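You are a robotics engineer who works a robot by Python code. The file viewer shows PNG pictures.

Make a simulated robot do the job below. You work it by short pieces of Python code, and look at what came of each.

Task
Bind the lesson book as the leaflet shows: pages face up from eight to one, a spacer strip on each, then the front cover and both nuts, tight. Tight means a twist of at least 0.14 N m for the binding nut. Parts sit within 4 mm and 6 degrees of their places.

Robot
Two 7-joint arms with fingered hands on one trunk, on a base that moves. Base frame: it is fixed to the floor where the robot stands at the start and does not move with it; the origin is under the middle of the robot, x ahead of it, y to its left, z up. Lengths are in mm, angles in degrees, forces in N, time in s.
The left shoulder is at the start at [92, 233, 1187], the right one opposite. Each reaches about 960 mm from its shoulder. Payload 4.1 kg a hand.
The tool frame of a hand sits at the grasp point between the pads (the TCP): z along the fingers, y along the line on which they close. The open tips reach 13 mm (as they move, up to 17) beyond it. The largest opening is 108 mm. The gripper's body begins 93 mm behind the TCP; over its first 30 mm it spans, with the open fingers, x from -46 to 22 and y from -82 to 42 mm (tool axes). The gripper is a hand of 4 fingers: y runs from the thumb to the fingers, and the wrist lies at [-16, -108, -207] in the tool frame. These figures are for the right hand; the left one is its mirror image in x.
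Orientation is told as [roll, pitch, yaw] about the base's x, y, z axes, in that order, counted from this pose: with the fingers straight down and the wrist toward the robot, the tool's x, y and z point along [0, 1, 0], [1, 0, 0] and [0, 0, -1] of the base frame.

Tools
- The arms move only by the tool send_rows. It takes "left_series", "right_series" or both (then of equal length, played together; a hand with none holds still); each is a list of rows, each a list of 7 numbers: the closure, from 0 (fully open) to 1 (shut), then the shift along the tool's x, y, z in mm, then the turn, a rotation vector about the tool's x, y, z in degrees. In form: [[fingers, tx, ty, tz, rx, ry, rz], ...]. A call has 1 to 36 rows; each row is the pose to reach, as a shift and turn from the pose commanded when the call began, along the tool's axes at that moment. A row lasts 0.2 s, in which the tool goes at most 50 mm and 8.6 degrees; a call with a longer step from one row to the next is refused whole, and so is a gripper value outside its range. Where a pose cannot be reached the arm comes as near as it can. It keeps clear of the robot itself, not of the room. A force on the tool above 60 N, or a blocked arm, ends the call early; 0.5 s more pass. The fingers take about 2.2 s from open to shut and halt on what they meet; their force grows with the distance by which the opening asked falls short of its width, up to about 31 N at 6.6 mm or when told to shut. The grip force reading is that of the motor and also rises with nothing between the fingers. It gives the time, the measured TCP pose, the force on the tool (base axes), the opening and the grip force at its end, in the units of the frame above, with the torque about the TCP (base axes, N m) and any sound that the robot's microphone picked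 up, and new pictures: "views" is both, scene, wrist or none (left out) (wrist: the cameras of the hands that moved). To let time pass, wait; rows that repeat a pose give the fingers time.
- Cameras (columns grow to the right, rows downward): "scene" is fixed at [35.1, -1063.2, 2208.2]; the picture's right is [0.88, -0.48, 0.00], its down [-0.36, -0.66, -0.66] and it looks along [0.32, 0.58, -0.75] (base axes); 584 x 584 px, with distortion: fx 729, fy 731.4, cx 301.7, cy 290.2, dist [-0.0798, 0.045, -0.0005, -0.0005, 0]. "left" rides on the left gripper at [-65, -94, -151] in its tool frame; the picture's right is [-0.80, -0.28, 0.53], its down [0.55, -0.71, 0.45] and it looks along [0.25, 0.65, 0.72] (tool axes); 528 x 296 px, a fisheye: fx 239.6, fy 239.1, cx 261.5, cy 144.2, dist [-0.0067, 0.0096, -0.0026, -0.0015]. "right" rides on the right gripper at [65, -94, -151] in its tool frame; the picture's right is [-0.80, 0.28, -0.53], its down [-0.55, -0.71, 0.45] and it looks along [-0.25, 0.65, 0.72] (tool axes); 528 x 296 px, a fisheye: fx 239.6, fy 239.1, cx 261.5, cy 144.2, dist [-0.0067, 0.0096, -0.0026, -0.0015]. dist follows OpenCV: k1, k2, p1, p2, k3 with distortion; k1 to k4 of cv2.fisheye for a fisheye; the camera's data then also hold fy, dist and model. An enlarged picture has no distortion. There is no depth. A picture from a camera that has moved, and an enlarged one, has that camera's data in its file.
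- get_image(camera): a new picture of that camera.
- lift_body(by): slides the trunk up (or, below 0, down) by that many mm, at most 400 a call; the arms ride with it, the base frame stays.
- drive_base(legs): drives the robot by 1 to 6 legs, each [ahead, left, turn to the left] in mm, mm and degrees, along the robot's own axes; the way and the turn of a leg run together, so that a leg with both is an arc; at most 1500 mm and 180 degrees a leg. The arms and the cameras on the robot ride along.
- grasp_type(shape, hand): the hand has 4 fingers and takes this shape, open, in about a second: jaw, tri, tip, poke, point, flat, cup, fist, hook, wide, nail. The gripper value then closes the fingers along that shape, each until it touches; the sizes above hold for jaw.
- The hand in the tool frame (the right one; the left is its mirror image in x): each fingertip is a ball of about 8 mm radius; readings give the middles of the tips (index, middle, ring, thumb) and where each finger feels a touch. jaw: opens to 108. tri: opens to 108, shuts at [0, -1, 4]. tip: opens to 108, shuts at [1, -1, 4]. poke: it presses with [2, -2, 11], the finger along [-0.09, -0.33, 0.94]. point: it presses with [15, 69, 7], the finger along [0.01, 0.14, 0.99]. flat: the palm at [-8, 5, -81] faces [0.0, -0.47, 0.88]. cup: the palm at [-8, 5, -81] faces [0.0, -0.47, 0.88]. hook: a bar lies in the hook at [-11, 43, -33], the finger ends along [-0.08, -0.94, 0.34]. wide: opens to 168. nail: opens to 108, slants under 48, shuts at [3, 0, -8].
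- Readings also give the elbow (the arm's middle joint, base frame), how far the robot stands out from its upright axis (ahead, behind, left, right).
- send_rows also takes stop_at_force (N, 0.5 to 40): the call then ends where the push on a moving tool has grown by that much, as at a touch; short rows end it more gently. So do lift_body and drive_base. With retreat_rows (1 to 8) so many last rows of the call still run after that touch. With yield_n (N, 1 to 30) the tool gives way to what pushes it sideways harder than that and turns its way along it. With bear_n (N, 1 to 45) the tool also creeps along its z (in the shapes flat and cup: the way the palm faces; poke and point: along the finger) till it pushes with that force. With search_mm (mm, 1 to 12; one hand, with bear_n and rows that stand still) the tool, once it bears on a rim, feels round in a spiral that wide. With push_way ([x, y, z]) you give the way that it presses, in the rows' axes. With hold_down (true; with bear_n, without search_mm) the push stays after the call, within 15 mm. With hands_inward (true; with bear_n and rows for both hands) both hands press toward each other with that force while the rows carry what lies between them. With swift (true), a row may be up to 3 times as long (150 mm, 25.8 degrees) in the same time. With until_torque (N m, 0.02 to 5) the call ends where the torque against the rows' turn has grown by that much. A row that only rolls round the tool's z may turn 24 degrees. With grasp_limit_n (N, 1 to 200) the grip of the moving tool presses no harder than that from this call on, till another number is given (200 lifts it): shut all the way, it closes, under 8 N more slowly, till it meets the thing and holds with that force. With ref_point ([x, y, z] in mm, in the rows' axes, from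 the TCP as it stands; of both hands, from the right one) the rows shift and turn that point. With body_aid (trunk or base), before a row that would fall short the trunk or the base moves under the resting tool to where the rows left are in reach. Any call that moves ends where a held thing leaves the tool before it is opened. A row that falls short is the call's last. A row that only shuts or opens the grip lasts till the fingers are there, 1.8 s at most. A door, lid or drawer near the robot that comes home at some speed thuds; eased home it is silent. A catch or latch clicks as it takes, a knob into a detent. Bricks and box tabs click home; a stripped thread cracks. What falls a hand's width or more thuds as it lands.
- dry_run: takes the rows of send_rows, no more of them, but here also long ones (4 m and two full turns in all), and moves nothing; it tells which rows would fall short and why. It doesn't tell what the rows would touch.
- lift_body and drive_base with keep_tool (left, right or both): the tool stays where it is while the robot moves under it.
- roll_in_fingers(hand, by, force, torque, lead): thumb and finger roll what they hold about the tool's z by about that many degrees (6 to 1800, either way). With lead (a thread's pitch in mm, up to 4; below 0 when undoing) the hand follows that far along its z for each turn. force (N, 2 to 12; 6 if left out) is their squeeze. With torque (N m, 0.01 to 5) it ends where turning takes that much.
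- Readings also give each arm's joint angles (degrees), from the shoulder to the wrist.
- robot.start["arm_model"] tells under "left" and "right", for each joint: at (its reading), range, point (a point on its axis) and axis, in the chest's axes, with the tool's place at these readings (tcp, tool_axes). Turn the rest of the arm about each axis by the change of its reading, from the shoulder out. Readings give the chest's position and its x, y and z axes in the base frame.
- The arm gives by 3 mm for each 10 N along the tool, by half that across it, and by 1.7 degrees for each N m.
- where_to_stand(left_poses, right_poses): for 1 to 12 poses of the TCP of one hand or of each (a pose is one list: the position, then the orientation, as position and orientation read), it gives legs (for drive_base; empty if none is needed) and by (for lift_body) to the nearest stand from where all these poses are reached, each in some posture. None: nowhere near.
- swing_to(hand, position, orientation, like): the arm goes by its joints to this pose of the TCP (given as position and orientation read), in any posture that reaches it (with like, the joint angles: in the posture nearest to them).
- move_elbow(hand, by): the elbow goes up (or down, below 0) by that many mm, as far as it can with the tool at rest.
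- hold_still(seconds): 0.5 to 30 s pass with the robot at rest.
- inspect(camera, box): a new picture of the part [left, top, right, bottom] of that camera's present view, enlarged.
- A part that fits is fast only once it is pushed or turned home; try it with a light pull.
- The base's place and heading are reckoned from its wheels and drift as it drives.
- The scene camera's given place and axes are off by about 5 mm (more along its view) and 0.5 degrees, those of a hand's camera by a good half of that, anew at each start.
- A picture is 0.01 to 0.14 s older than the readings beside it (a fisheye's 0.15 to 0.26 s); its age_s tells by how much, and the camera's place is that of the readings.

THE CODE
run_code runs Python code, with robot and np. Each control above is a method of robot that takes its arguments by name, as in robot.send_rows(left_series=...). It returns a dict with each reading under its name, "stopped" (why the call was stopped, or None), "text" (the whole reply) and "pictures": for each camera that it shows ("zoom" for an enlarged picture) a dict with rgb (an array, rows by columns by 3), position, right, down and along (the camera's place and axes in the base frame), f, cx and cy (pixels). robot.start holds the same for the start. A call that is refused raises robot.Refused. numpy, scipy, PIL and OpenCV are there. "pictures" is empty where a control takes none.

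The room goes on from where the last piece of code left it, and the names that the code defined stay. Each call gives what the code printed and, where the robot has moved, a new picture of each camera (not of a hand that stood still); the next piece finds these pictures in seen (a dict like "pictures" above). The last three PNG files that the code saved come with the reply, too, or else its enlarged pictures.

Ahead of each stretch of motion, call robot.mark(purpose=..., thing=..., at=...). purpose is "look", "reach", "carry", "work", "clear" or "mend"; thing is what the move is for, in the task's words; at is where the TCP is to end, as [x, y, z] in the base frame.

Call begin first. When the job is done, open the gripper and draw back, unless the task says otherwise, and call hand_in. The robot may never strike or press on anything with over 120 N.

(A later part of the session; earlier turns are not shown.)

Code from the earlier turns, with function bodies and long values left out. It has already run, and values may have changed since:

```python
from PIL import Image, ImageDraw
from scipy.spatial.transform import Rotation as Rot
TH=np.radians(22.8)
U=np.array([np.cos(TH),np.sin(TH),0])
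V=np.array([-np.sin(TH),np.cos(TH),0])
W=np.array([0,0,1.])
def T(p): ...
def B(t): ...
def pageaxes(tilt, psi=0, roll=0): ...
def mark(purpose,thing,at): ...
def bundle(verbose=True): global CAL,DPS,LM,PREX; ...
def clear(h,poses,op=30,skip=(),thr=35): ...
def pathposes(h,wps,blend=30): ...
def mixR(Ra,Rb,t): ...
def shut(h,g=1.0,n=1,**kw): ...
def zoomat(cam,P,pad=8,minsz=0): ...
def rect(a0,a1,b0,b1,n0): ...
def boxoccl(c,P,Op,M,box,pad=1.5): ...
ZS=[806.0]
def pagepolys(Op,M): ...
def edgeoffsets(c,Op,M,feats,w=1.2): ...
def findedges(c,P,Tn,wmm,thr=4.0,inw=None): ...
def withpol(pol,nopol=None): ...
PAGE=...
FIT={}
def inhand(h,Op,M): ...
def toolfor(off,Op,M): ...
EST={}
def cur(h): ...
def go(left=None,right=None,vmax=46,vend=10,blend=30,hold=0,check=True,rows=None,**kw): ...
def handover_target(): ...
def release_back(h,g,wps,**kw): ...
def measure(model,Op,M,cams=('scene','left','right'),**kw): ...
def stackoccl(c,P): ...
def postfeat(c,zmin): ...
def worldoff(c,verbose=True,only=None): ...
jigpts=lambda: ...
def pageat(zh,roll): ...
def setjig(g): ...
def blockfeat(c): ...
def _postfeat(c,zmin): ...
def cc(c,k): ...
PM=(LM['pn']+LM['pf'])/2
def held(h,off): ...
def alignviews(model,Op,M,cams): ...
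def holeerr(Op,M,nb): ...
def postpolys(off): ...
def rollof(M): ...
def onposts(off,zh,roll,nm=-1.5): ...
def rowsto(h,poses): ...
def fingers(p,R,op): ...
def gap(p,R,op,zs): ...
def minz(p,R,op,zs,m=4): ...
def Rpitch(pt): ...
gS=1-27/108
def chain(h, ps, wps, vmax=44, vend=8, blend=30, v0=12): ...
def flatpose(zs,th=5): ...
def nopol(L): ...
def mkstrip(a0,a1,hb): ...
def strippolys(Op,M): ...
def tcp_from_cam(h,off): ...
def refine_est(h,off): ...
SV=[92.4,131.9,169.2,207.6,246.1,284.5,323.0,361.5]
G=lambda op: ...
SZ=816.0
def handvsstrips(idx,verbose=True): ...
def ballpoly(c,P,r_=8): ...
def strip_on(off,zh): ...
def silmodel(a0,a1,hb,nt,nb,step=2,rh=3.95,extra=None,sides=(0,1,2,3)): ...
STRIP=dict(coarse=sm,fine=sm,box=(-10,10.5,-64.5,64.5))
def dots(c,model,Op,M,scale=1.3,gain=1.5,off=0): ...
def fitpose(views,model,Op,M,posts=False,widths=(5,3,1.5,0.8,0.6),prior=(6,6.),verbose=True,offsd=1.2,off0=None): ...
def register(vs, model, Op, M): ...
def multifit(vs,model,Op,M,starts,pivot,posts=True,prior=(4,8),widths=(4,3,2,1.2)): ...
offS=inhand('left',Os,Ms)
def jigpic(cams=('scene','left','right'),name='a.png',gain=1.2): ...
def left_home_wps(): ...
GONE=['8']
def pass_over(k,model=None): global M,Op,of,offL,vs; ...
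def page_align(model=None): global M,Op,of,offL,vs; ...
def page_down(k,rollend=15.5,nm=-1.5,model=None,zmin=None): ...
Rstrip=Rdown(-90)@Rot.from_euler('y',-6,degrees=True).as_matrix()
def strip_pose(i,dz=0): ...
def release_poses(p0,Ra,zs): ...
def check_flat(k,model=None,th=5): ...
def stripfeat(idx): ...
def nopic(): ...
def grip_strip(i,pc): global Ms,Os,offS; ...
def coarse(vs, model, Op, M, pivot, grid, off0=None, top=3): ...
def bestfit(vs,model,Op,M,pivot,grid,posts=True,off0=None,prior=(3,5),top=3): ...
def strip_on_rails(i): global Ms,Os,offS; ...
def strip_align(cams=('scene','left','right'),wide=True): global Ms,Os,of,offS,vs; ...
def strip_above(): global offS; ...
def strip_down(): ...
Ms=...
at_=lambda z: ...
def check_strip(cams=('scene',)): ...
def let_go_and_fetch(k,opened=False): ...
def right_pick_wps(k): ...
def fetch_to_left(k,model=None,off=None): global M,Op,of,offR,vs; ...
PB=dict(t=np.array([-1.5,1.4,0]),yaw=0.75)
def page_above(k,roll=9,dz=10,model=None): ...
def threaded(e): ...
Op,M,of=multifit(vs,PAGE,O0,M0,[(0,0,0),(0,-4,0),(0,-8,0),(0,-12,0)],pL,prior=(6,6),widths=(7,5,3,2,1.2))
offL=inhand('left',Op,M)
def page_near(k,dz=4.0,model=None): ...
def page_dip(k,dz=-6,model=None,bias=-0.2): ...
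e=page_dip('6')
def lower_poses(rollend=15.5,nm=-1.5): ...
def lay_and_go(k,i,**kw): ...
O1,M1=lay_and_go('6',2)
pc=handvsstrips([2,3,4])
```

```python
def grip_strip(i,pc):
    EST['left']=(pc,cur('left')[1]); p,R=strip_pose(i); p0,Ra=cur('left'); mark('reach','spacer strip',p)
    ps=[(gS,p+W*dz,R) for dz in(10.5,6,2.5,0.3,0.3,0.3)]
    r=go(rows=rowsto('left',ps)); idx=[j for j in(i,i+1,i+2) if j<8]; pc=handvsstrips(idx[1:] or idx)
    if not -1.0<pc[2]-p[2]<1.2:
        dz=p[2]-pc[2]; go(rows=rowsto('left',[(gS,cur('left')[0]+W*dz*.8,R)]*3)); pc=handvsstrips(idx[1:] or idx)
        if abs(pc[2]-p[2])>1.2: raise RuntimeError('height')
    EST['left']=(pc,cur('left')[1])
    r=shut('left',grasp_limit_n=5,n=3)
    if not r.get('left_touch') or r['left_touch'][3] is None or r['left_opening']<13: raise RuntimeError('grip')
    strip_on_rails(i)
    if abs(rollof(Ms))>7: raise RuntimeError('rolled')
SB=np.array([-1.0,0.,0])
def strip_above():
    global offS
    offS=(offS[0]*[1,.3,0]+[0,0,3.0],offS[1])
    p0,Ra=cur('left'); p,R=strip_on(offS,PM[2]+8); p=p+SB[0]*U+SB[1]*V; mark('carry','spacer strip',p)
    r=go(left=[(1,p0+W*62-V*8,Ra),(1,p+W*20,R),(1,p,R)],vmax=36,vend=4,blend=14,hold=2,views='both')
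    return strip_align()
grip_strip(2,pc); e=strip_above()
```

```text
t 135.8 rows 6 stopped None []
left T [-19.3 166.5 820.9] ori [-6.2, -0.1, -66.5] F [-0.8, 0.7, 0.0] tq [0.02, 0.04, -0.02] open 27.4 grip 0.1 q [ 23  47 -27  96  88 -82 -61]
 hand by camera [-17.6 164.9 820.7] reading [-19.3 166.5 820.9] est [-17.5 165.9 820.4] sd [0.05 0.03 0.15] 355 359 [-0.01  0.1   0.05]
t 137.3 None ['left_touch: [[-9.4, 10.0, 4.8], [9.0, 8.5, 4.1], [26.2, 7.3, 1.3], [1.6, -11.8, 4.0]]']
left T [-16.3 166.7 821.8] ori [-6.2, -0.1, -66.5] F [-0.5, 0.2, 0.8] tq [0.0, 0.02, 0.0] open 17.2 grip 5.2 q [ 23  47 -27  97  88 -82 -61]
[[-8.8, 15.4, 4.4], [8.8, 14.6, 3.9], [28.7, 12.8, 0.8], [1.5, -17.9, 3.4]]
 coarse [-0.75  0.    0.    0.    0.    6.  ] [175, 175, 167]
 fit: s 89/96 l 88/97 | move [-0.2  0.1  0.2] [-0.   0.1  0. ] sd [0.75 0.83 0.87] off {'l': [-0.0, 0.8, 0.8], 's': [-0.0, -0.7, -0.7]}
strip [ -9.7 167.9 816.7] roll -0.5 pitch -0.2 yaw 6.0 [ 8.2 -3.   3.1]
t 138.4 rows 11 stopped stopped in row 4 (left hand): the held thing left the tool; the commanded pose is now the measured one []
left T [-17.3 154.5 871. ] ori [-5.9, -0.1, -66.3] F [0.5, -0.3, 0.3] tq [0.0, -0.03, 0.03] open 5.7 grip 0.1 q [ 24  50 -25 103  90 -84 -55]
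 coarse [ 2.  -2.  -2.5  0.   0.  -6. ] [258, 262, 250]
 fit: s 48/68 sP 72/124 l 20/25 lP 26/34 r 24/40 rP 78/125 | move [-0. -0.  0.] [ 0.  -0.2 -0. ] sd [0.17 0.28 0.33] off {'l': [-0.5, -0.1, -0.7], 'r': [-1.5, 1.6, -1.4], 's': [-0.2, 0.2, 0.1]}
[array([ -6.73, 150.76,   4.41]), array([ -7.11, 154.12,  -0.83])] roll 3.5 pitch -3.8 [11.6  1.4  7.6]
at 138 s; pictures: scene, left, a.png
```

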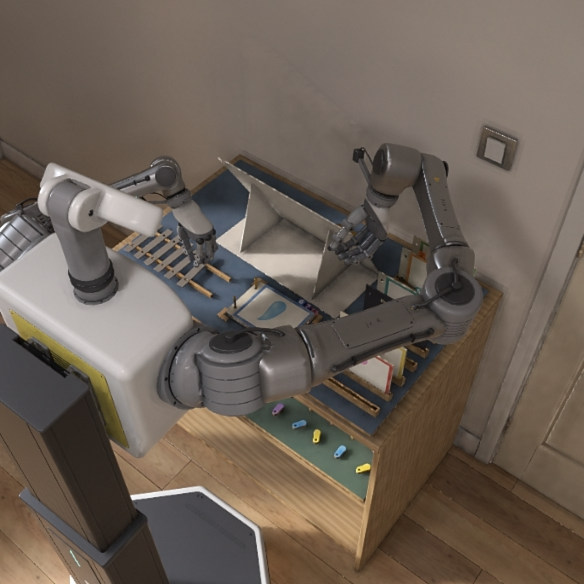

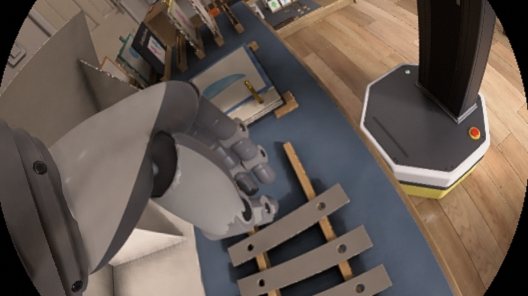

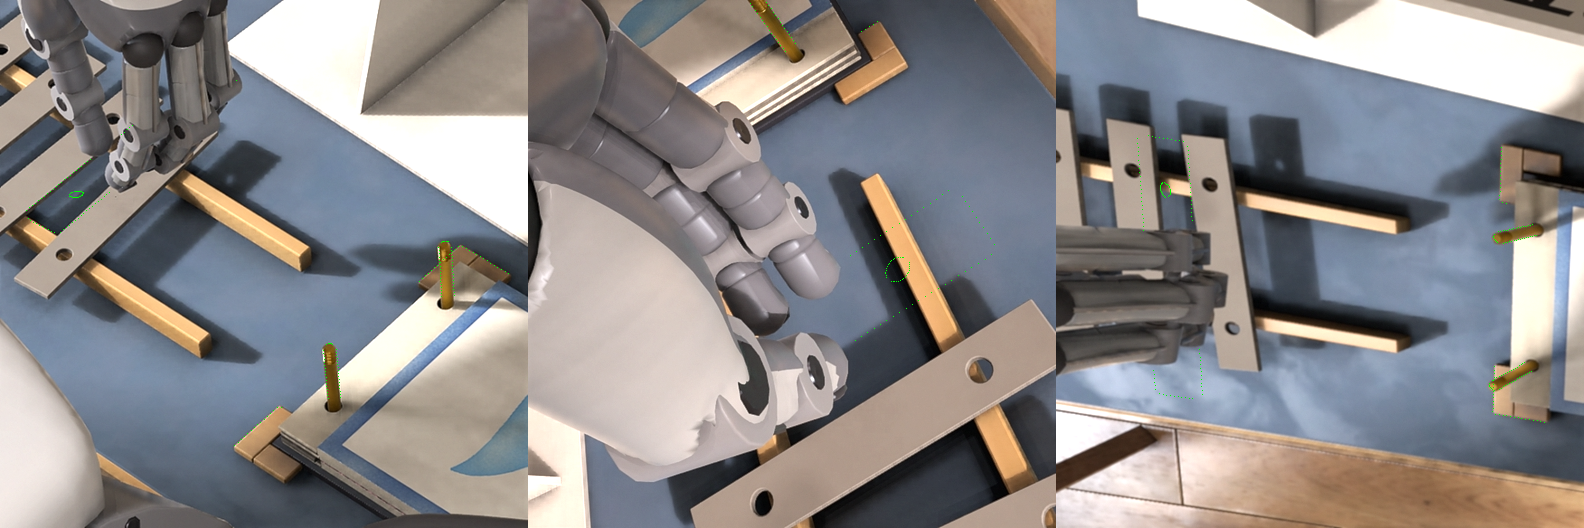

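```python
O0,M0=B([-10,165,SZ]),Rot.from_euler('z',8,degrees=True).as_matrix()@pageaxes(0); P=rect(-20,20,-68,68,0)@M0.T+O0; vs=[(k,zoomat(k,P)) for k in('scene','left','right')]
pc=handvsstrips([3,4]); offl=tcp_from_cam('left',0)-pc
Os,Ms,of=bestfit(vs,STRIP,O0,M0,O0,dict(da=np.arange(-6,6.1,.75),db=np.arange(-4,4.1,1),yaw=np.arange(-5,5.1,1)),posts=False,off0={'left':offl,'scene':np.zeros(3)},prior=(1.5,2))
yaw=np.degrees(np.arcsin(Ms[:,1]@V)); print('strip',T(Os),'yaw',yaw,'roll',rollof(Ms),Ms[2,1],'scene-only',T(Os+of['scene']))
Image.fromarray(np.hstack([dots(c,STRIP,Os,Ms,1.0,off=of[k],gain=1.3) for k,c in vs])).save('a.png')
```

```text
hand by camera [-16.9 153.5 872.9] reading [-17.3 154.5 871. ] est [-17.3 154.5 871. ] sd [0.14 0.14 0.25] 83 103 [-0.   -0.   -0.05]
 coarse [-3.  1.  0.  0.  0. -3.] [499, 395, 375]
 fit: s 133/141 l 202/214 r 164/179 | move [-0.1 -0.1 -0.1] [-0.  0.  0.] sd [0.64 0.68 0.71] off {'l': [-1.1, 1.3, 0.2], 'r': [0.0, -0.5, -0.2], 's': [1.0, -0.8, -0.1]}
strip [ -9.88 168.82 815.47] yaw 4.726369513628531 roll 0.24671777484494353 -0.00031760753437056675 scene-only [ -9.3  167.68 815.37]
at 138 s; pictures: a.png
```

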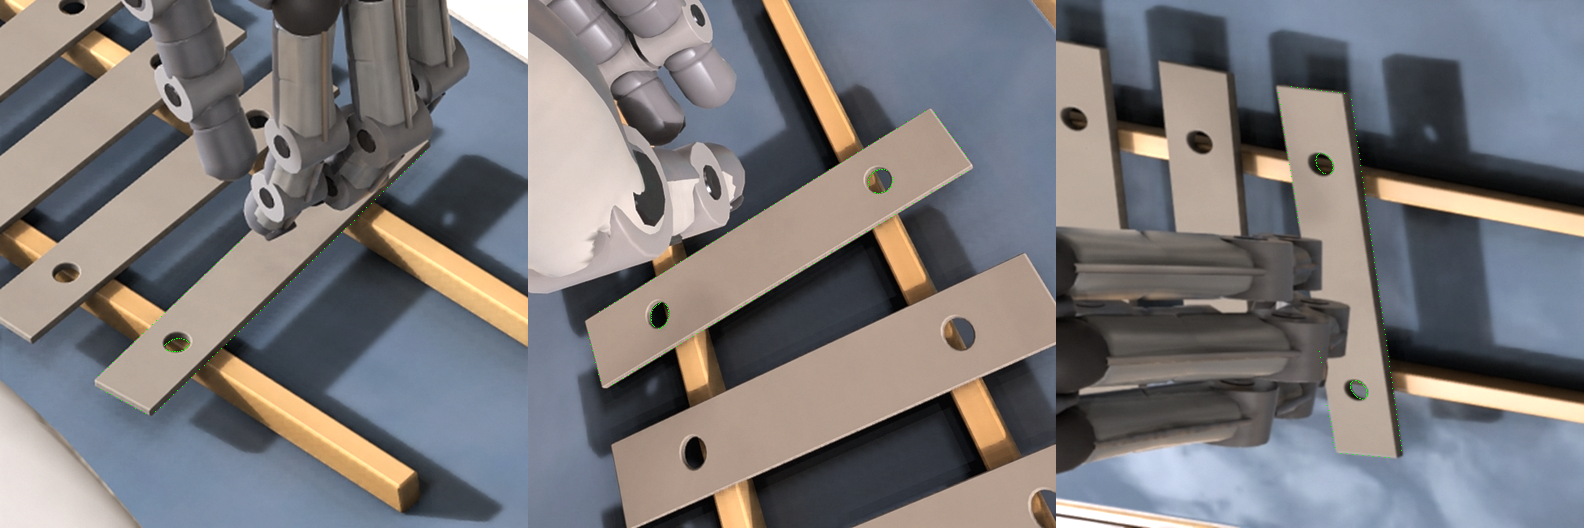

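```python
def strip_pose(i,dz=0):
    vt=(SV[i]+SV[i+1])/2-0.25 if i<7 else SV[i]+20.5
    return B([-17,vt-22.4,819.0+dz]),Rstrip
def grip_strip(i,pc):
    EST['left']=(pc,cur('left')[1]); p,R=strip_pose(i); p0,Ra=cur('left')
    ps=[(gS,p+W*dz,R) for dz in(10.5,6,2.5,0,0,0)]
    r=go(rows=rowsto('left',ps)); idx=[j for j in(i,i+1,i+2) if j<8]; pc=handvsstrips(idx[1:] or idx)
    if not -0.9<pc[2]-p[2]<0.6:
        dz=p[2]-pc[2]; go(rows=rowsto('left',[(gS,cur('left')[0]+W*dz*.8,R)]*3)); pc=handvsstrips(idx[1:] or idx)
        if not -1.1<pc[2]-p[2]<0.8: raise RuntimeError('height')
    EST['left']=(pc,cur('left')[1])
    r=shut('left',grasp_limit_n=5.5,n=3)
    if not r.get('left_touch') or r['left_touch'][3] is None or r['left_opening']<13: raise RuntimeError('grip')
    if i<7: handvsstrips(idx[1:])
    strip_on_rails(i)
    if abs(rollof(Ms))>7: raise RuntimeError('rolled')
def strip_above():
    global offS
    offS=(offS[0]*[1,.3,0]+[0,0,2.6],offS[1])
    p0,Ra=cur('left'); p,R=strip_on(offS,PM[2]+8); p=p+SB[0]*U+SB[1]*V; mark('carry','spacer strip',p)
    ps=[(1,p0+W*z,Ra) for z in(2.5,8,17)]
    ps=chain('left',ps,[(1,p0+W*62-V*8,Ra),(1,p+W*20,R),(1,p,R)],vmax=36,vend=4,blend=14); ps+=[ps[-1]]*2
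    r=go(rows=rowsto('left',ps),views='both')
    if r['stopped']: raise RuntimeError('lost')
    return strip_align()
EST['left']=(pc,cur('left')[1]); pS,RS=strip_pose(2,15); mark('mend','spacer strip',strip_pose(2)[0])
r=go(left=[(gS,pS+W*22,RS),(gS,pS,RS)],vmax=16,vend=5,blend=8,hold=2); pc=handvsstrips([3,4])
grip_strip(2,pc)
```

```text
t 139.8 rows 6 stopped None []
left T [-17.6 168.  831.5] ori [-6.0, 0.2, -66.7] F [0.1, 1.2, 0.7] tq [0.02, 0.01, -0.02] open 26.9 grip 0.0 q [ 23  48 -27  98  88 -83 -61]
 hand by camera [-18.5 166.5 831.4] reading [-17.6 168.  831.5] est [-17.3 166.8 832.9] sd [0.05 0.04 0.14] 416 423 [0.03 0.13 0.04]
t 141.1 rows 6 stopped None []
left T [-16.7 167.8 819. ] ori [-6.0, 0.2, -66.7] F [0.6, 0.0, 0.1] tq [-0.01, 0.0, 0.03] open 26.9 grip 0.2 q [ 23  47 -28  96  88 -82 -62]
 hand by camera [-16.9 165.2 819.8] reading [-16.7 167.8 819. ] est [-16.9 166.2 819. ] sd [0.05 0.03 0.15] 356 361 [-0.04  0.13  0.02]
t 141.8 rows 3 stopped None []
left T [-14.9 166.3 817.5] ori [-6.0, 0.2, -66.7] F [0.6, -0.6, 0.4] tq [-0.02, 0.01, -0.02] open 26.9 grip 0.2 q [ 23  47 -28  96  87 -82 -62]
 hand by camera [-16.2 164.7 818.5] reading [-14.9 166.3 817.5] est [-16.5 166.2 818.2] sd [0.05 0.03 0.15] 351 353 [-0.04  0.13  0.04]
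t 143.2 None ['left_touch: [[-8.7, 11.2, 4.3], [9.5, 9.5, 4.1], [26.8, 8.1, 0.1], [1.1, -11.5, 3.2]]']
left T [-15.1 166.6 817.8] ori [-6.0, 0.2, -66.7] F [0.5, 0.1, 0.4] tq [0.04, 0.01, -0.02] open 15.5 grip 5.2 q [ 23  47 -28  96  88 -82 -62]
[[-8.5, 16.3, 5.0], [8.5, 15.5, 5.7], [27.5, 14.0, -0.2], [0.3, -18.7, 3.2]]
 hand by camera [-16.1 164.8 818.7] reading [-15.1 166.6 817.8] est [-16.2 164.7 818.5] sd [0.05 0.03 0.14] 394 401 [-0.02  0.16  0.08]
 coarse [0.  0.  1.2 0.  0.  4. ] [179, 179, 179]
 fit: s 90/97 l 89/100 | move [-0.3 -0.1 -0.1] [-0.  0.  0.] sd [0.75 0.83 0.87] off {'l': [-0.0, 0.6, 0.5], 's': [-0.1, -0.5, -0.5]}
strip [-10.5 166.8 817. ] roll -0.8 pitch -0.3 yaw 4.7 [ 5.9 -2.1  0.9]
at 143 s; pictures: scene, left, a.png
```

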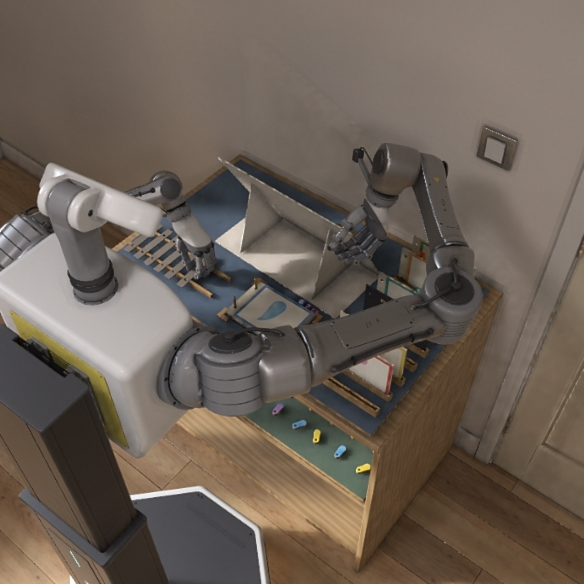

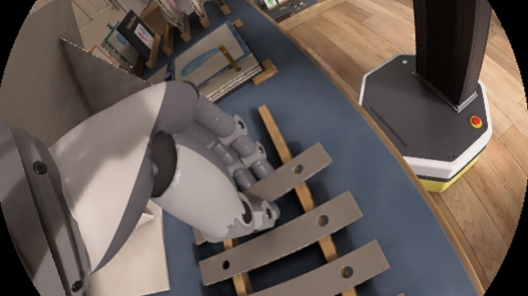

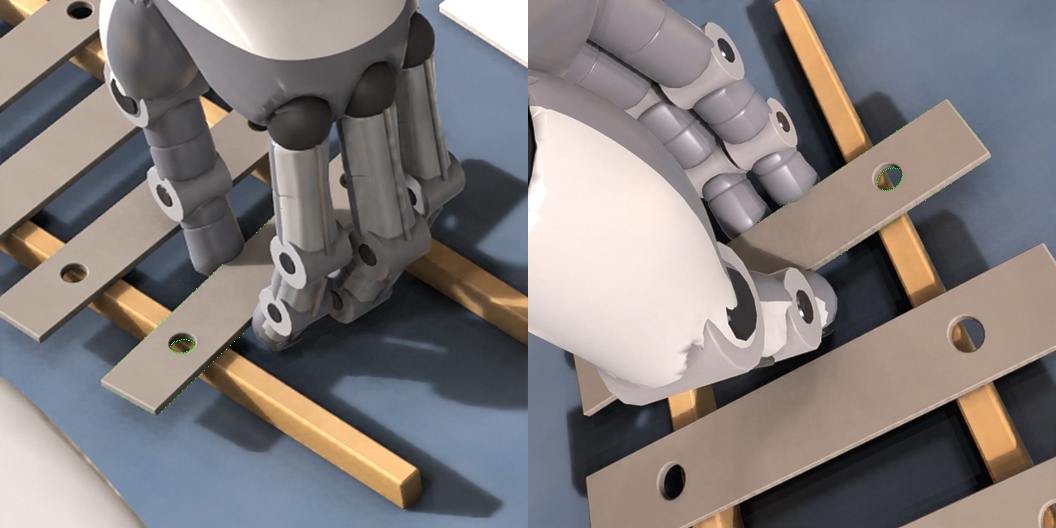

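```python
e=strip_above()
```

```text
t 146.9 rows 14 stopped None ['left_touch: [[-8.3, 11.2, 5.9], [9.3, 9.1, 5.2], [26.5, 8.0, 0.1], [0.8, -10.8, 2.4]]']
left T [ -6.7   2.2 872.1] ori [-5.7, -0.9, -70.9] F [0.7, 0.4, 0.0] tq [0.03, -0.03, 0.0] open 15.7 grip 5.5 q [ 32  37 -36 106  81 -82 -44]
 coarse [-1.    0.    0.    0.    0.    0.25] [337, 339, 335]
 fit: s 88/96 sP 36/43 l 77/95 lP 31/40 r 79/92 rP 33/45 | move [ 0.1 -0.1  0.1] [ 0.1 -0.1 -0.1] sd [0.07 0.1  0.19] off {'l': [0.1, -0.9, 0.1], 'r': [-0.5, 0.7, -1.3], 's': [-0.4, -0.0, -0.1]}
[array([-0.75,  2.16,  7.08]), array([-0.89,  2.29,  7.85])] roll 1.2 pitch 0.5 [ 6.  -2.1  2.5]
at 147 s; pictures: scene, left, a.png
```

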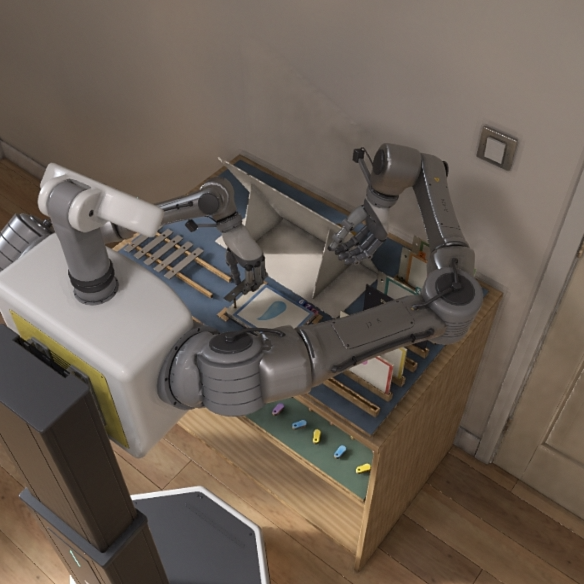

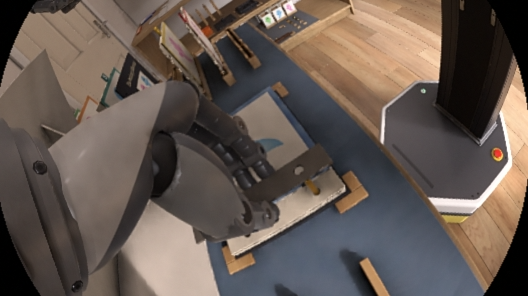

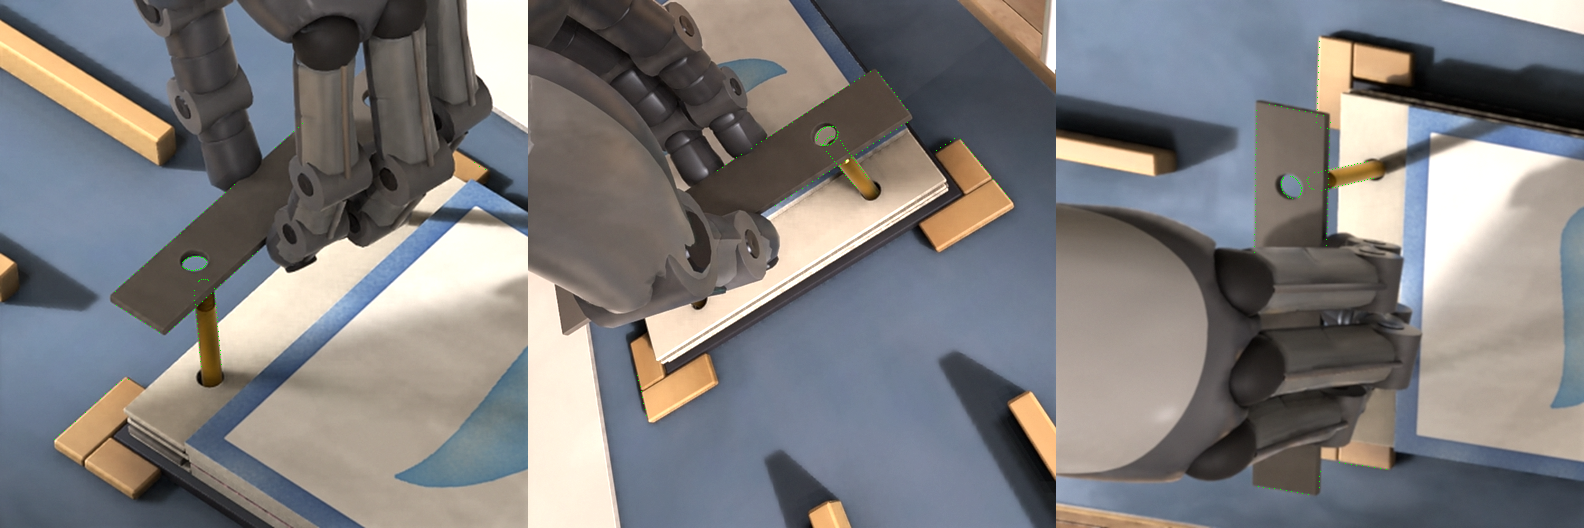

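```python
def strip_on(off,zh,keep=False):
    Mt=Rot.from_euler('z',np.arctan2(*(LM['pf']-LM['pn'])[[1,0]])-TH).as_matrix()@pageaxes(0,0,rollof(Ms) if keep and abs(rollof(Ms))<3 else 0); return toolfor(off,np.array([PM[0],PM[1],zh]),Mt)
def maxerr(e): return max(np.hypot(x[0],x[1]) for x in e)
def strip_near(dz=4.8):
    p,R=strip_on(offS,PM[2]+dz,True); p0,Ra=cur('left'); mark('carry','spacer strip',p)
    go(rows=rowsto('left',[(1,p0+(p-p0)*[.8,.8,.5],mixR(Ra,R,.8)),(1,p,R),(1,p,R),(1,p,R)])); return strip_align(wide=False)
def strip_dip(dz=-5):
    z0=Os[2]-PM[2]; zs=[z0-1.2,min(z0-2.4,2.8),1.0,-1.0,(dz-1)/2,dz,dz,dz]; ps=[(1,)+strip_on(offS,PM[2]+z,True) for z in zs]
    mark('carry','spacer strip',ps[-1][1]); r=go(rows=rowsto('left',ps),views='both')
    if r['stopped']: raise RuntimeError('lost')
    return strip_align()
e=strip_near()
if maxerr(e)<1.5: e=strip_dip()
```

```text
t 147.8 rows 4 stopped None ['left_touch: [[-8.5, 11.4, 4.4], [8.7, 9.1, 3.5], [27.1, 7.8, -0.4], [1.3, -10.8, 4.1]]']
left T [ -4.    1.2 867.3] ori [-6.0, -0.7, -71.1] F [0.2, -0.5, 0.7] tq [0.0, 0.01, 0.01] open 15.7 grip 5.9 q [ 32  36 -36 104  81 -82 -44]
 coarse [0. 0. 0. 0. 0. 0.] [335]
 fit: s 90/97 sP 27/35 l 67/102 lP 35/43 r 90/102 rP 24/33 | move [ 0. -0. -0.] [-0.  0. -0.] sd [0.08 0.1  0.18] off {'l': [-0.2, -0.9, 0.4], 'r': [-0.5, 0.7, -0.9], 's': [-0.3, -0.0, -0.1]}
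[array([0.65, 0.14, 3.37]), array([0.51, 0.15, 3.38])] roll 1.1 pitch 0.0 [ 6.3 -1.8  2.4]
t 149.5 rows 8 stopped None ['left_touch: [[-9.4, 11.0, 5.2], [8.9, 9.0, 3.5], [27.3, 7.8, -0.3], [0.9, -10.6, 2.4]]']
left T [ -5.6  -0.  856.3] ori [-6.1, -0.7, -71.1] F [0.8, 0.4, -0.4] tq [0.02, 0.02, -0.02] open 15.6 grip 5.7 q [ 32  36 -37 104  80 -81 -45]
 coarse [ 0.  -1.   0.   1.5  0.  -1. ] [331, 330, 324]
 fit: s 82/94 sP 23/33 l 83/94 lP 37/40 r 85/95 rP 21/29 | move [-0. -0. -0.] [-0. -0.  0.] sd [0.08 0.09 0.16] off {'l': [0.1, 0.4, -0.7], 'r': [0.6, 0.6, -0.0], 's': [-0.1, 0.0, -0.0]}
[array([-0.62,  0.43, -7.99]), array([-0.76,  0.38, -7.63])] roll 1.2 pitch 0.3 [ 5.7 -2.1  3.7]
at 150 s; pictures: scene, left, a.png
```

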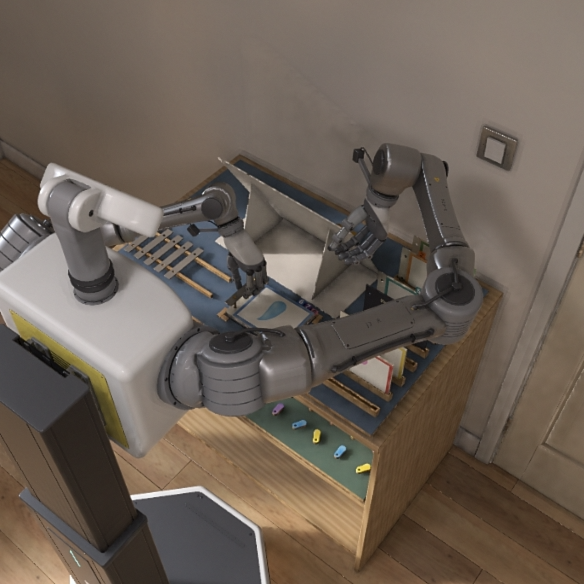

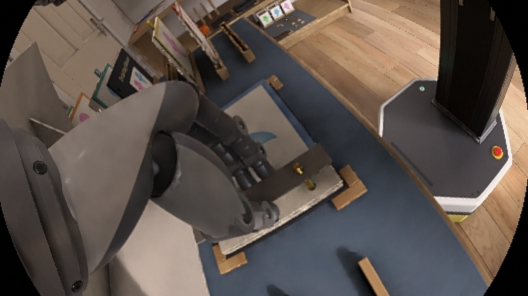

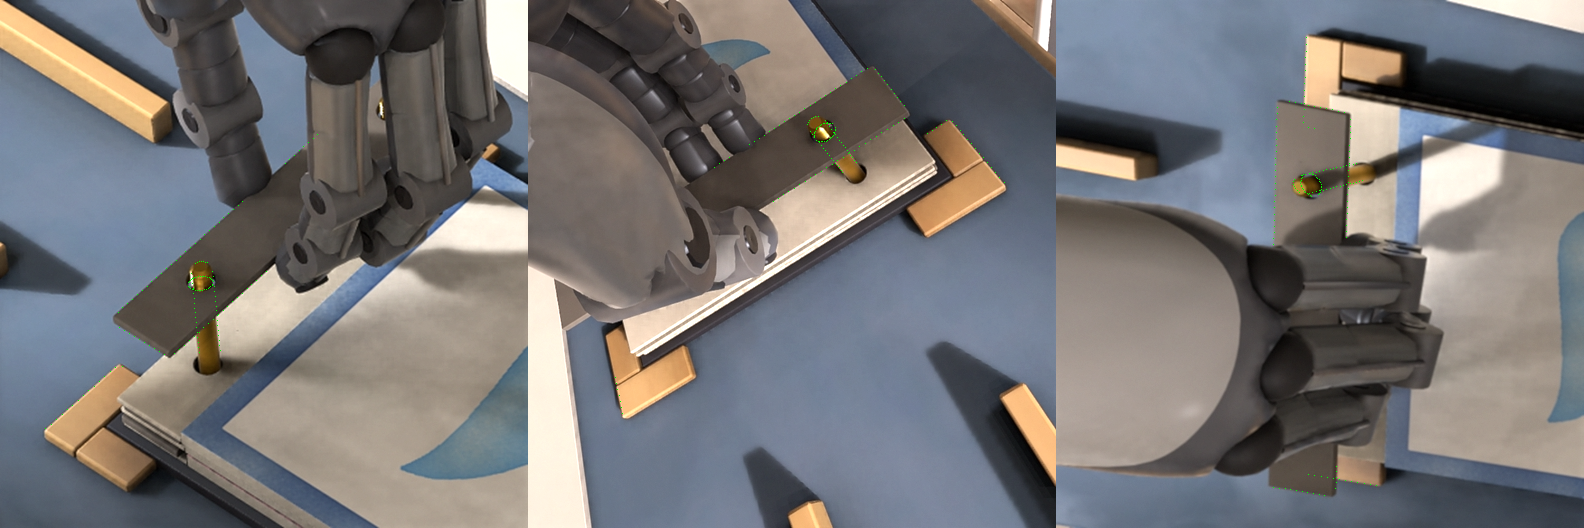

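```python
def strip_lower():
    zend=ZS[0]+11.5; z0=Os[2]
    if z0-zend<2.5: return
    n=int(np.ceil((z0-zend)/6)); ps=[]
    for f in np.linspace(0,1,n+1)[1:]:
        p,R=strip_on(offS,z0+(zend-z0)*f,True); ps.append((1,p+U*0.015*(z0-zend)*f+V*.15,R))
    mark('carry','spacer strip',ps[-1][1]); r=go(rows=rowsto('left',ps+[ps[-1]]*2),views='both'); return strip_align()
e=strip_lower()
```

```text
t 150.8 rows 6 stopped None ['left_touch: [[-8.4, 10.0, 5.2], [8.7, 8.7, 4.3], [27.4, 7.2, 0.2], [0.8, -11.2, 3.4]]']
left T [ -5.6  -0.4 835.5] ori [-6.1, -0.7, -71.1] F [-0.6, 0.7, -0.3] tq [0.05, 0.01, 0.0] open 15.6 grip 5.9 q [ 31  35 -38 101  80 -80 -48]
 coarse [0.   0.   0.   0.   0.   0.25] [342, 340, 343]
 fit: s 75/90 sP 26/39 l 66/79 lP 40/48 r 82/94 rP 50/59 | move [-0. -0. -0.] [-0.  0.  0.] sd [0.07 0.07 0.16] off {'l': [1.3, -0.4, 0.6], 'r': [1.1, 1.7, -1.4], 's': [-0.0, 0.0, 0.0]}
[array([  0.29,  -0.3 , -27.56]), array([  0.15,  -0.22, -27.16])] roll 0.6 pitch 0.3 [ 5.7 -1.6  3.2]
at 151 s; pictures: scene, left, a.png
```

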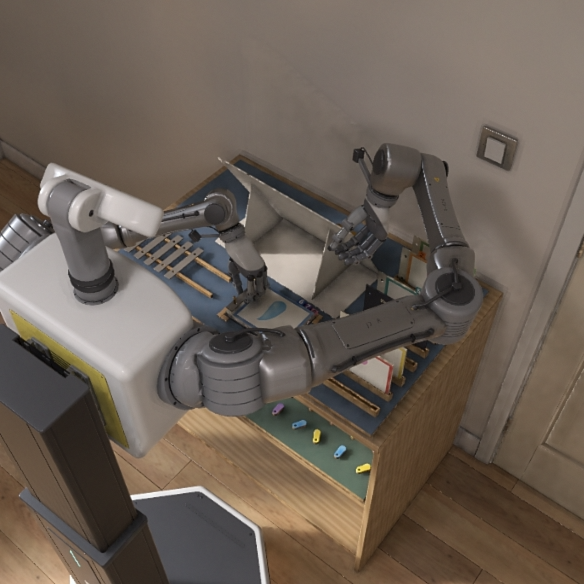

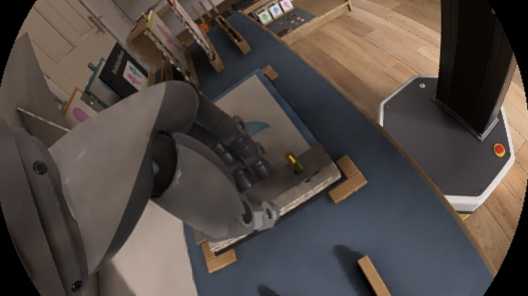

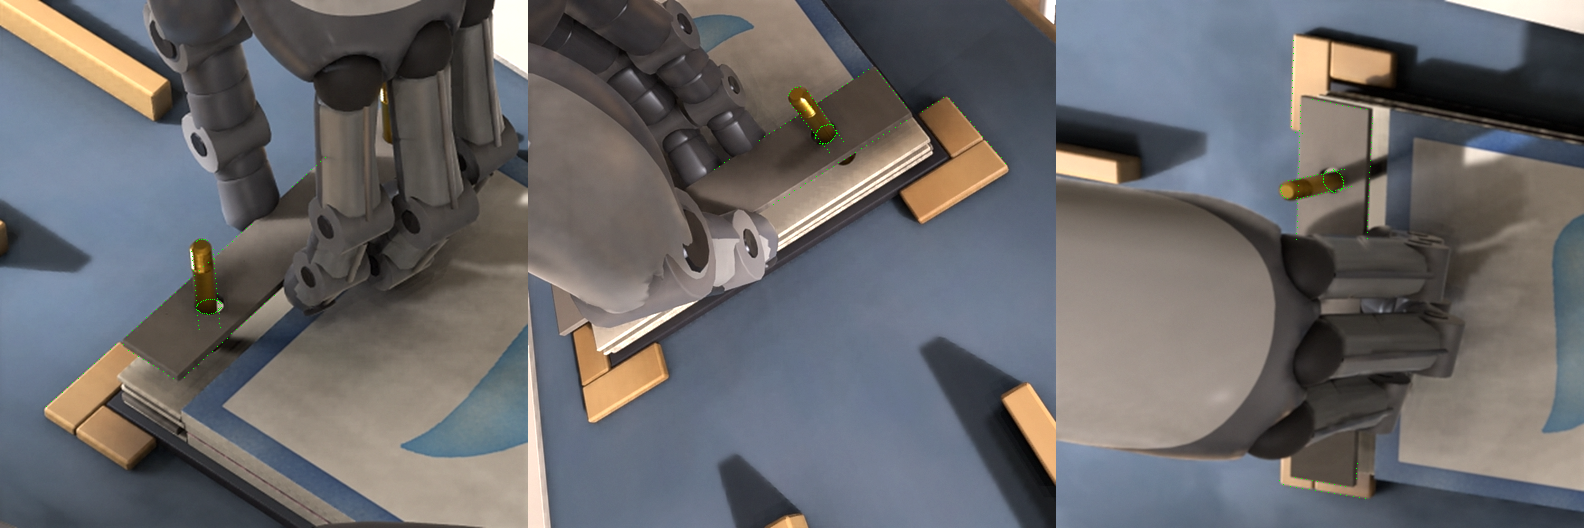

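```python
r=let_go_and_fetch('5'); check_strip(); jigpic(('scene',))
```

```text
{'posts': 22} {'pC': 16}
t 156.6 rows 26 stopped None []
left T [ -82.7 -222.  1023.3] ori [179.9, 55.3, -1.4] F [0.1, -0.4, -0.5] tq [-0.02, -0.02, 0.02] open 27.0 grip 0.1 q [  57   17 -116  113  -46  -98  -68]
right T [ 188.4 -360.3  919. ] ori [-0.1, 0.1, 23.6] F [-0.2, -0.1, -0.1] tq [-0.02, -0.01, 0.0] open 19.0 grip 0.1 q [  61   55  -67   85 -131   55 -124]
 fit: s 183/191 sP 110/125 | move [-0.5 -0.9 -0.1] [0.  1.2 0.3] sd [0.37 0.91 1.12] off {'s': [-0.4, 0.2, -0.0]}
strip lies [ -0.7   1.  819.9] expected z 820.0 roll -1.2 pitch 0.0
at 157 s; pictures: scene, right, left, a.png
```

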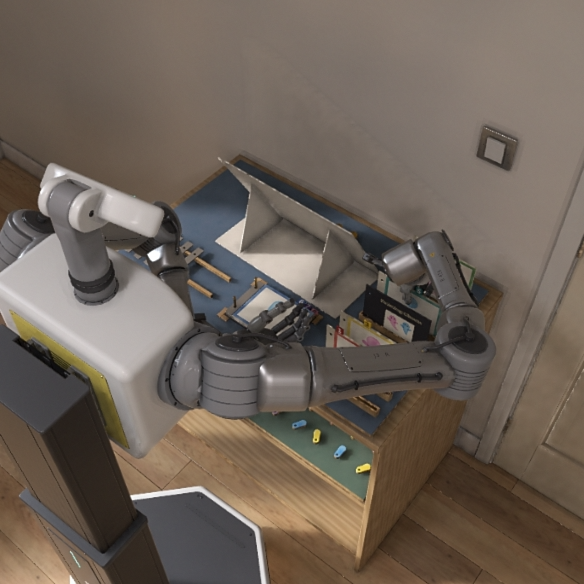

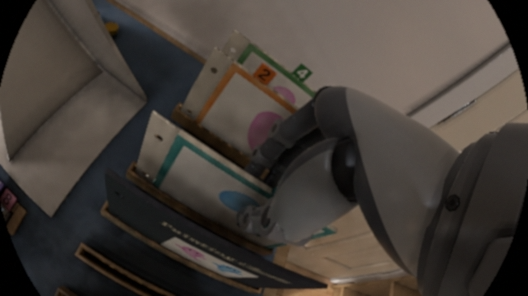

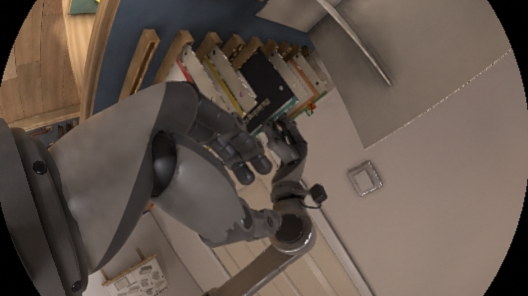

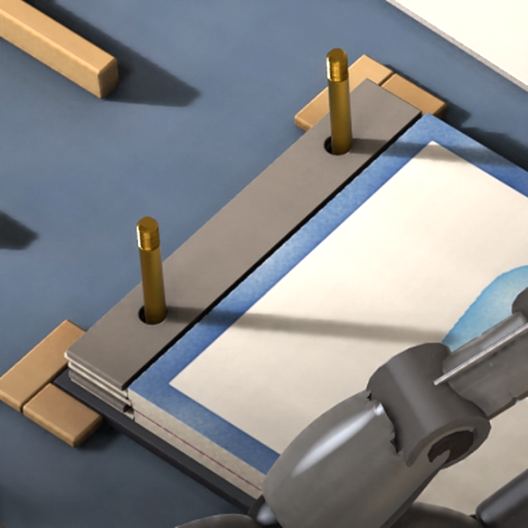

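```python
def okq(q): return 118<q[0]<140 and -55<q[1]<-42 and abs(q[2])<7 and FIT['worst']>0.6
q=fetch_to_left('5')
if not okq(q): raise RuntimeError('handover pose')
pass_over('5'); e=page_above('5')
```

```text
{'panel': 32, 'pC': 29, 'hand': 41} {}
t 158.1 None ['right_touch: [[7.1, 3.1, 4.4], [-8.2, 1.9, 3.8], [-27.3, 1.9, 0.1], [1.1, -1.9, 2.9]]']
right T [ 188.5 -360.2  918.7] ori [-0.2, 0.0, 23.8] F [-0.1, -0.1, 0.1] tq [0.03, -0.06, 0.18] open 0.0 grip 30.6 q [  61   55  -67   85 -130   55 -124]
[[7.0, 7.5, 4.5], [-10.1, 6.8, 3.2], [-27.5, 6.7, -0.6], [0.6, -8.0, 2.8]]
t 162.0 rows 17 stopped None ['right_touch: [[9.1, 3.6, 3.9], [-8.2, 2.1, 4.1], [-27.0, 0.5, -0.6], [0.6, -1.9, 2.8]]']
right T [  13.2 -219.  1078.3] ori [3.3, 54.5, 1.1] F [-0.3, 0.8, -0.9] tq [0.02, -0.01, 0.02] open 0.0 grip 31.4 q [  71   48  -62   83  -80   94 -104]
 fit: s 182/193 l 147/169 r 146/161 | move [-1.  -0.1  0.6] [-2.6  0.  -0.1] sd [0.7  0.7  0.71] off {'l': [0.5, 0.7, -1.0], 'r': [0.9, 0.5, -0.1], 's': [-1.4, -1.2, 1.2]}
left TCP in page [129.  -50.3  -3.7]
t 163.9 None ['left_touch: [[-10.1, 0.9, 4.3], [8.2, 0.3, 3.2], [27.4, -1.6, 1.0], [0.0, -4.8, 3.2]]', 'right_touch: [[9.7, 2.8, 3.2], [-8.4, 1.6, 3.8], [-26.6, 0.8, -1.1], [1.4, -3.1, 2.9]]']
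left T [ -82.5 -221.5 1023.3] ori [180.0, 55.4, -1.3] F [-1.1, 0.1, 0.2] tq [0.0, 0.03, 0.07] open 0.0 grip 31.2 q [  57   17 -116  113  -46  -98  -68]
[[-10.6, 5.6, 5.3], [8.7, 5.1, 2.8], [28.8, 3.5, 1.0], [-1.0, -9.8, 2.6]]
t 166.2 rows 4 stopped None ['left_touch: [[-9.3, 2.1, 4.9], [8.2, -0.5, 2.7], [26.4, -4.2, -0.5], [-0.5, -5.0, 2.9]]']
right T [  48.4 -236.3 1103.2] ori [3.5, 54.6, 1.2] F [0.2, -0.3, -0.7] tq [-0.01, 0.01, 0.04] open 20.3 grip 0.0 q [  74   48  -62   75  -79   98 -110]
 fit: s 189/203 l 168/188 r 150/174 | move [ 0.8  4.1 -4. ] [ 3.1 -2.5 -2.1] sd [0.69 0.7  0.71] off {'l': [0.9, 0.2, -1.1], 'r': [0.2, 1.4, -0.1], 's': [-0.8, -1.7, 1.2]}
in left [-126.    16.8   56.4] [ 0.7 -9.  -2.9]
t 169.1 rows 12 stopped None ['left_touch: [[-10.1, 2.0, 4.9], [8.5, -1.4, 2.4], [26.8, -4.0, 0.6], [0.5, -4.9, 3.1]]']
left T [ -49.6 -127.   887.9] ori [13.3, 89.1, -139.6] F [-1.0, 0.0, 0.2] tq [0.01, 0.02, 0.0] open 0.0 grip 31.1 q [  42   20 -101  114  -13 -103  -70]
 starts [1033]
 fit: s 113/127 sP 17/19 s 185/202 sP 15/18 l 104/123 lP 39/40 l 171/190 lP 22/24 r 132/140 rP 12/12 r 199/205 rP 17/17 | move [ 0.   0.1 -0. ] [ 0.   0.  -0.1] sd [0.09 0.11 0.12] off {'l': [-0.2, 0.4, -1.2], 'r': [0.1, 1.1, -0.3], 's': [-0.3, 0.0, 0.1]}
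[array([-1.52,  0.9 , 10.99]), array([-1.66,  1.39, 11.55])] roll 8.6 pitch 0.4
at 169 s; pictures: scene, right, left, a.png
```

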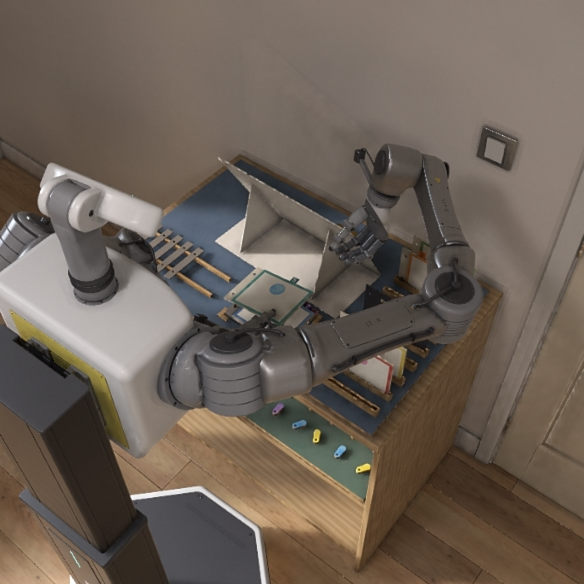

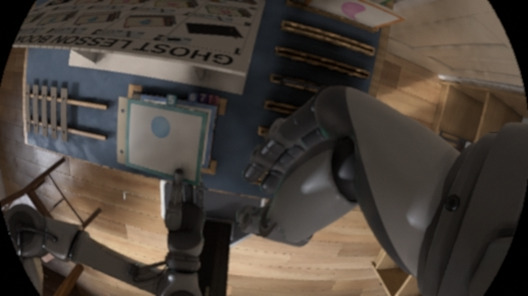

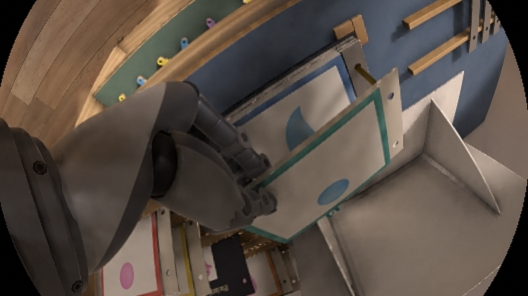

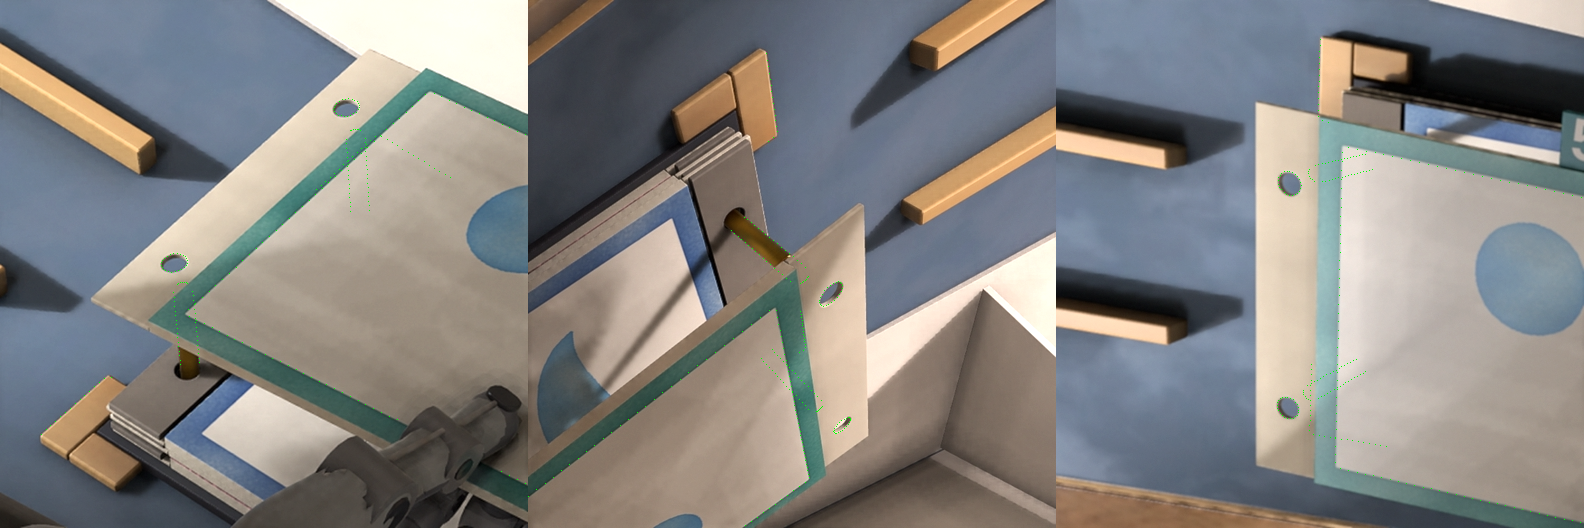

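```python
PB['t']=np.array([-0.8,0.8,0]); PB['yaw']=0.55
def thread_page(k,e,model=None,dz=-6):
    for t in range(2):
        if maxerr(e)>1.3 or min(x[2] for x in e)>6.5: e=page_near(k,model=model)
    if maxerr(e)>1.3 or FIT['worst']<.6: raise RuntimeError('not aligned')
    e=page_dip(k,dz=dz,model=model)
    if not(FIT['worst']>0.6 and maxerr(e)<1.7 and max(x[2] for x in e)<dz+3): raise RuntimeError('not threaded')
    return e
e=thread_page('5',e)
O1,M1=lay_and_go('5',3); ZS[0]=O1[2]+2.5
pc=handvsstrips([3,4,5]); print(T(strip_pose(3,15)[0]))
```

```text
t 170.4 rows 4 stopped None ['left_touch: [[-10.6, 1.3, 4.7], [7.8, -1.1, 3.4], [26.7, -4.1, -0.4], [0.7, -5.2, 2.3]]']
left T [ -48.4 -127.8  880.1] ori [-9.8, 88.7, -163.2] F [-0.4, 1.2, 0.9] tq [-0.03, 0.04, 0.03] open 0.0 grip 30.7 q [  42   20 -101  113  -13 -102  -70]
 starts [1009]
 fit: s 113/129 sP 15/16 s 185/202 sP 14/15 l 104/123 lP 31/33 l 171/190 lP 15/17 r 126/137 rP 11/11 r 194/205 rP 18/18 | move [ 0.   0.1 -0. ] [ 0.   0.  -0.1] sd [0.09 0.11 0.12] off {'l': [0.8, 0.7, -0.4], 'r': [0.3, 1.3, -0.4], 's': [-0.1, 0.0, 0.1]}
[array([-0.33, -0.77,  3.92]), array([-0.46, -0.94,  3.82])] roll 8.2 pitch -0.1
t 172.5 rows 8 stopped None ['left_touch: [[-10.1, 2.3, 5.6], [7.7, -1.1, 3.2], [27.2, -4.3, -0.9], [-0.4, -4.8, 3.8]]']
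left T [ -47.5 -127.8  872.2] ori [-10.0, 88.7, -163.4] F [0.2, 0.1, 0.3] tq [-0.06, 0.01, 0.01] open 0.0 grip 31.0 q [  42   20 -102  112  -13 -101  -69]
 starts [1007]
 fit: s 99/119 sP 26/29 s 170/195 sP 22/27 l 112/119 lP 37/39 l 179/187 lP 20/23 r 115/128 rP 20/23 r 183/197 rP 21/30 | move [ 0.   0.1 -0.1] [ 0.  -0.  -0.1] sd [0.07 0.08 0.08] off {'l': [-0.7, 0.5, 0.3], 'r': [0.1, 0.7, 0.5], 's': [-0.1, 0.1, 0.1]}
[array([ 0.9 ,  0.44, -5.55]), array([ 0.76,  0.51, -5.65])] roll 8.2 pitch -0.1
zend 837.9 gaps [13. 13. 13.]
t 177.0 rows 15 stopped None []
left T [ -82.7 -124.2  858.3] ori [-0.3, 54.1, -156.4] F [-0.4, -0.3, 0.0] tq [-0.02, 0.02, 0.02] open 25.7 grip 0.0 q [ 46  24 -87 125  28 -99 -77]
{'posts': 20}
t 181.7 rows 20 stopped None []
left T [-14.8 204.3 835.1] ori [-6.0, 0.1, -66.5] F [-0.5, 0.8, -0.1] tq [0.01, 0.02, -0.01] open 28.5 grip 0.0 q [ 23  48 -23  94  89 -86 -65]
 starts [856]
 fit: s 106/112 sP 91/102 s 162/171 sP 76/93 r 100/113 rP 72/113 r 159/206 rP 88/129 | move [ 0.1 -0.   0.2] [ 0.1  0.1 -0. ] sd [0.04 0.04 0.08] off {'r': [-0.8, 0.4, -0.4], 's': [-0.6, -0.0, -0.1]}
placed 5 [  0.4   0.6 824.3] expected z 823.8 roll -0.1 pitch 0.2 yaw 0.7
 hand by camera [-14.1 202.3 834.5] reading [-14.8 204.3 835.1] est [-16.  204.2 834.5] sd [0.05 0.03 0.08] 500 516 [0.12 0.19 0.07]
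[-17.  204.2 834. ]
at 182 s; pictures: scene, left, a.png
```

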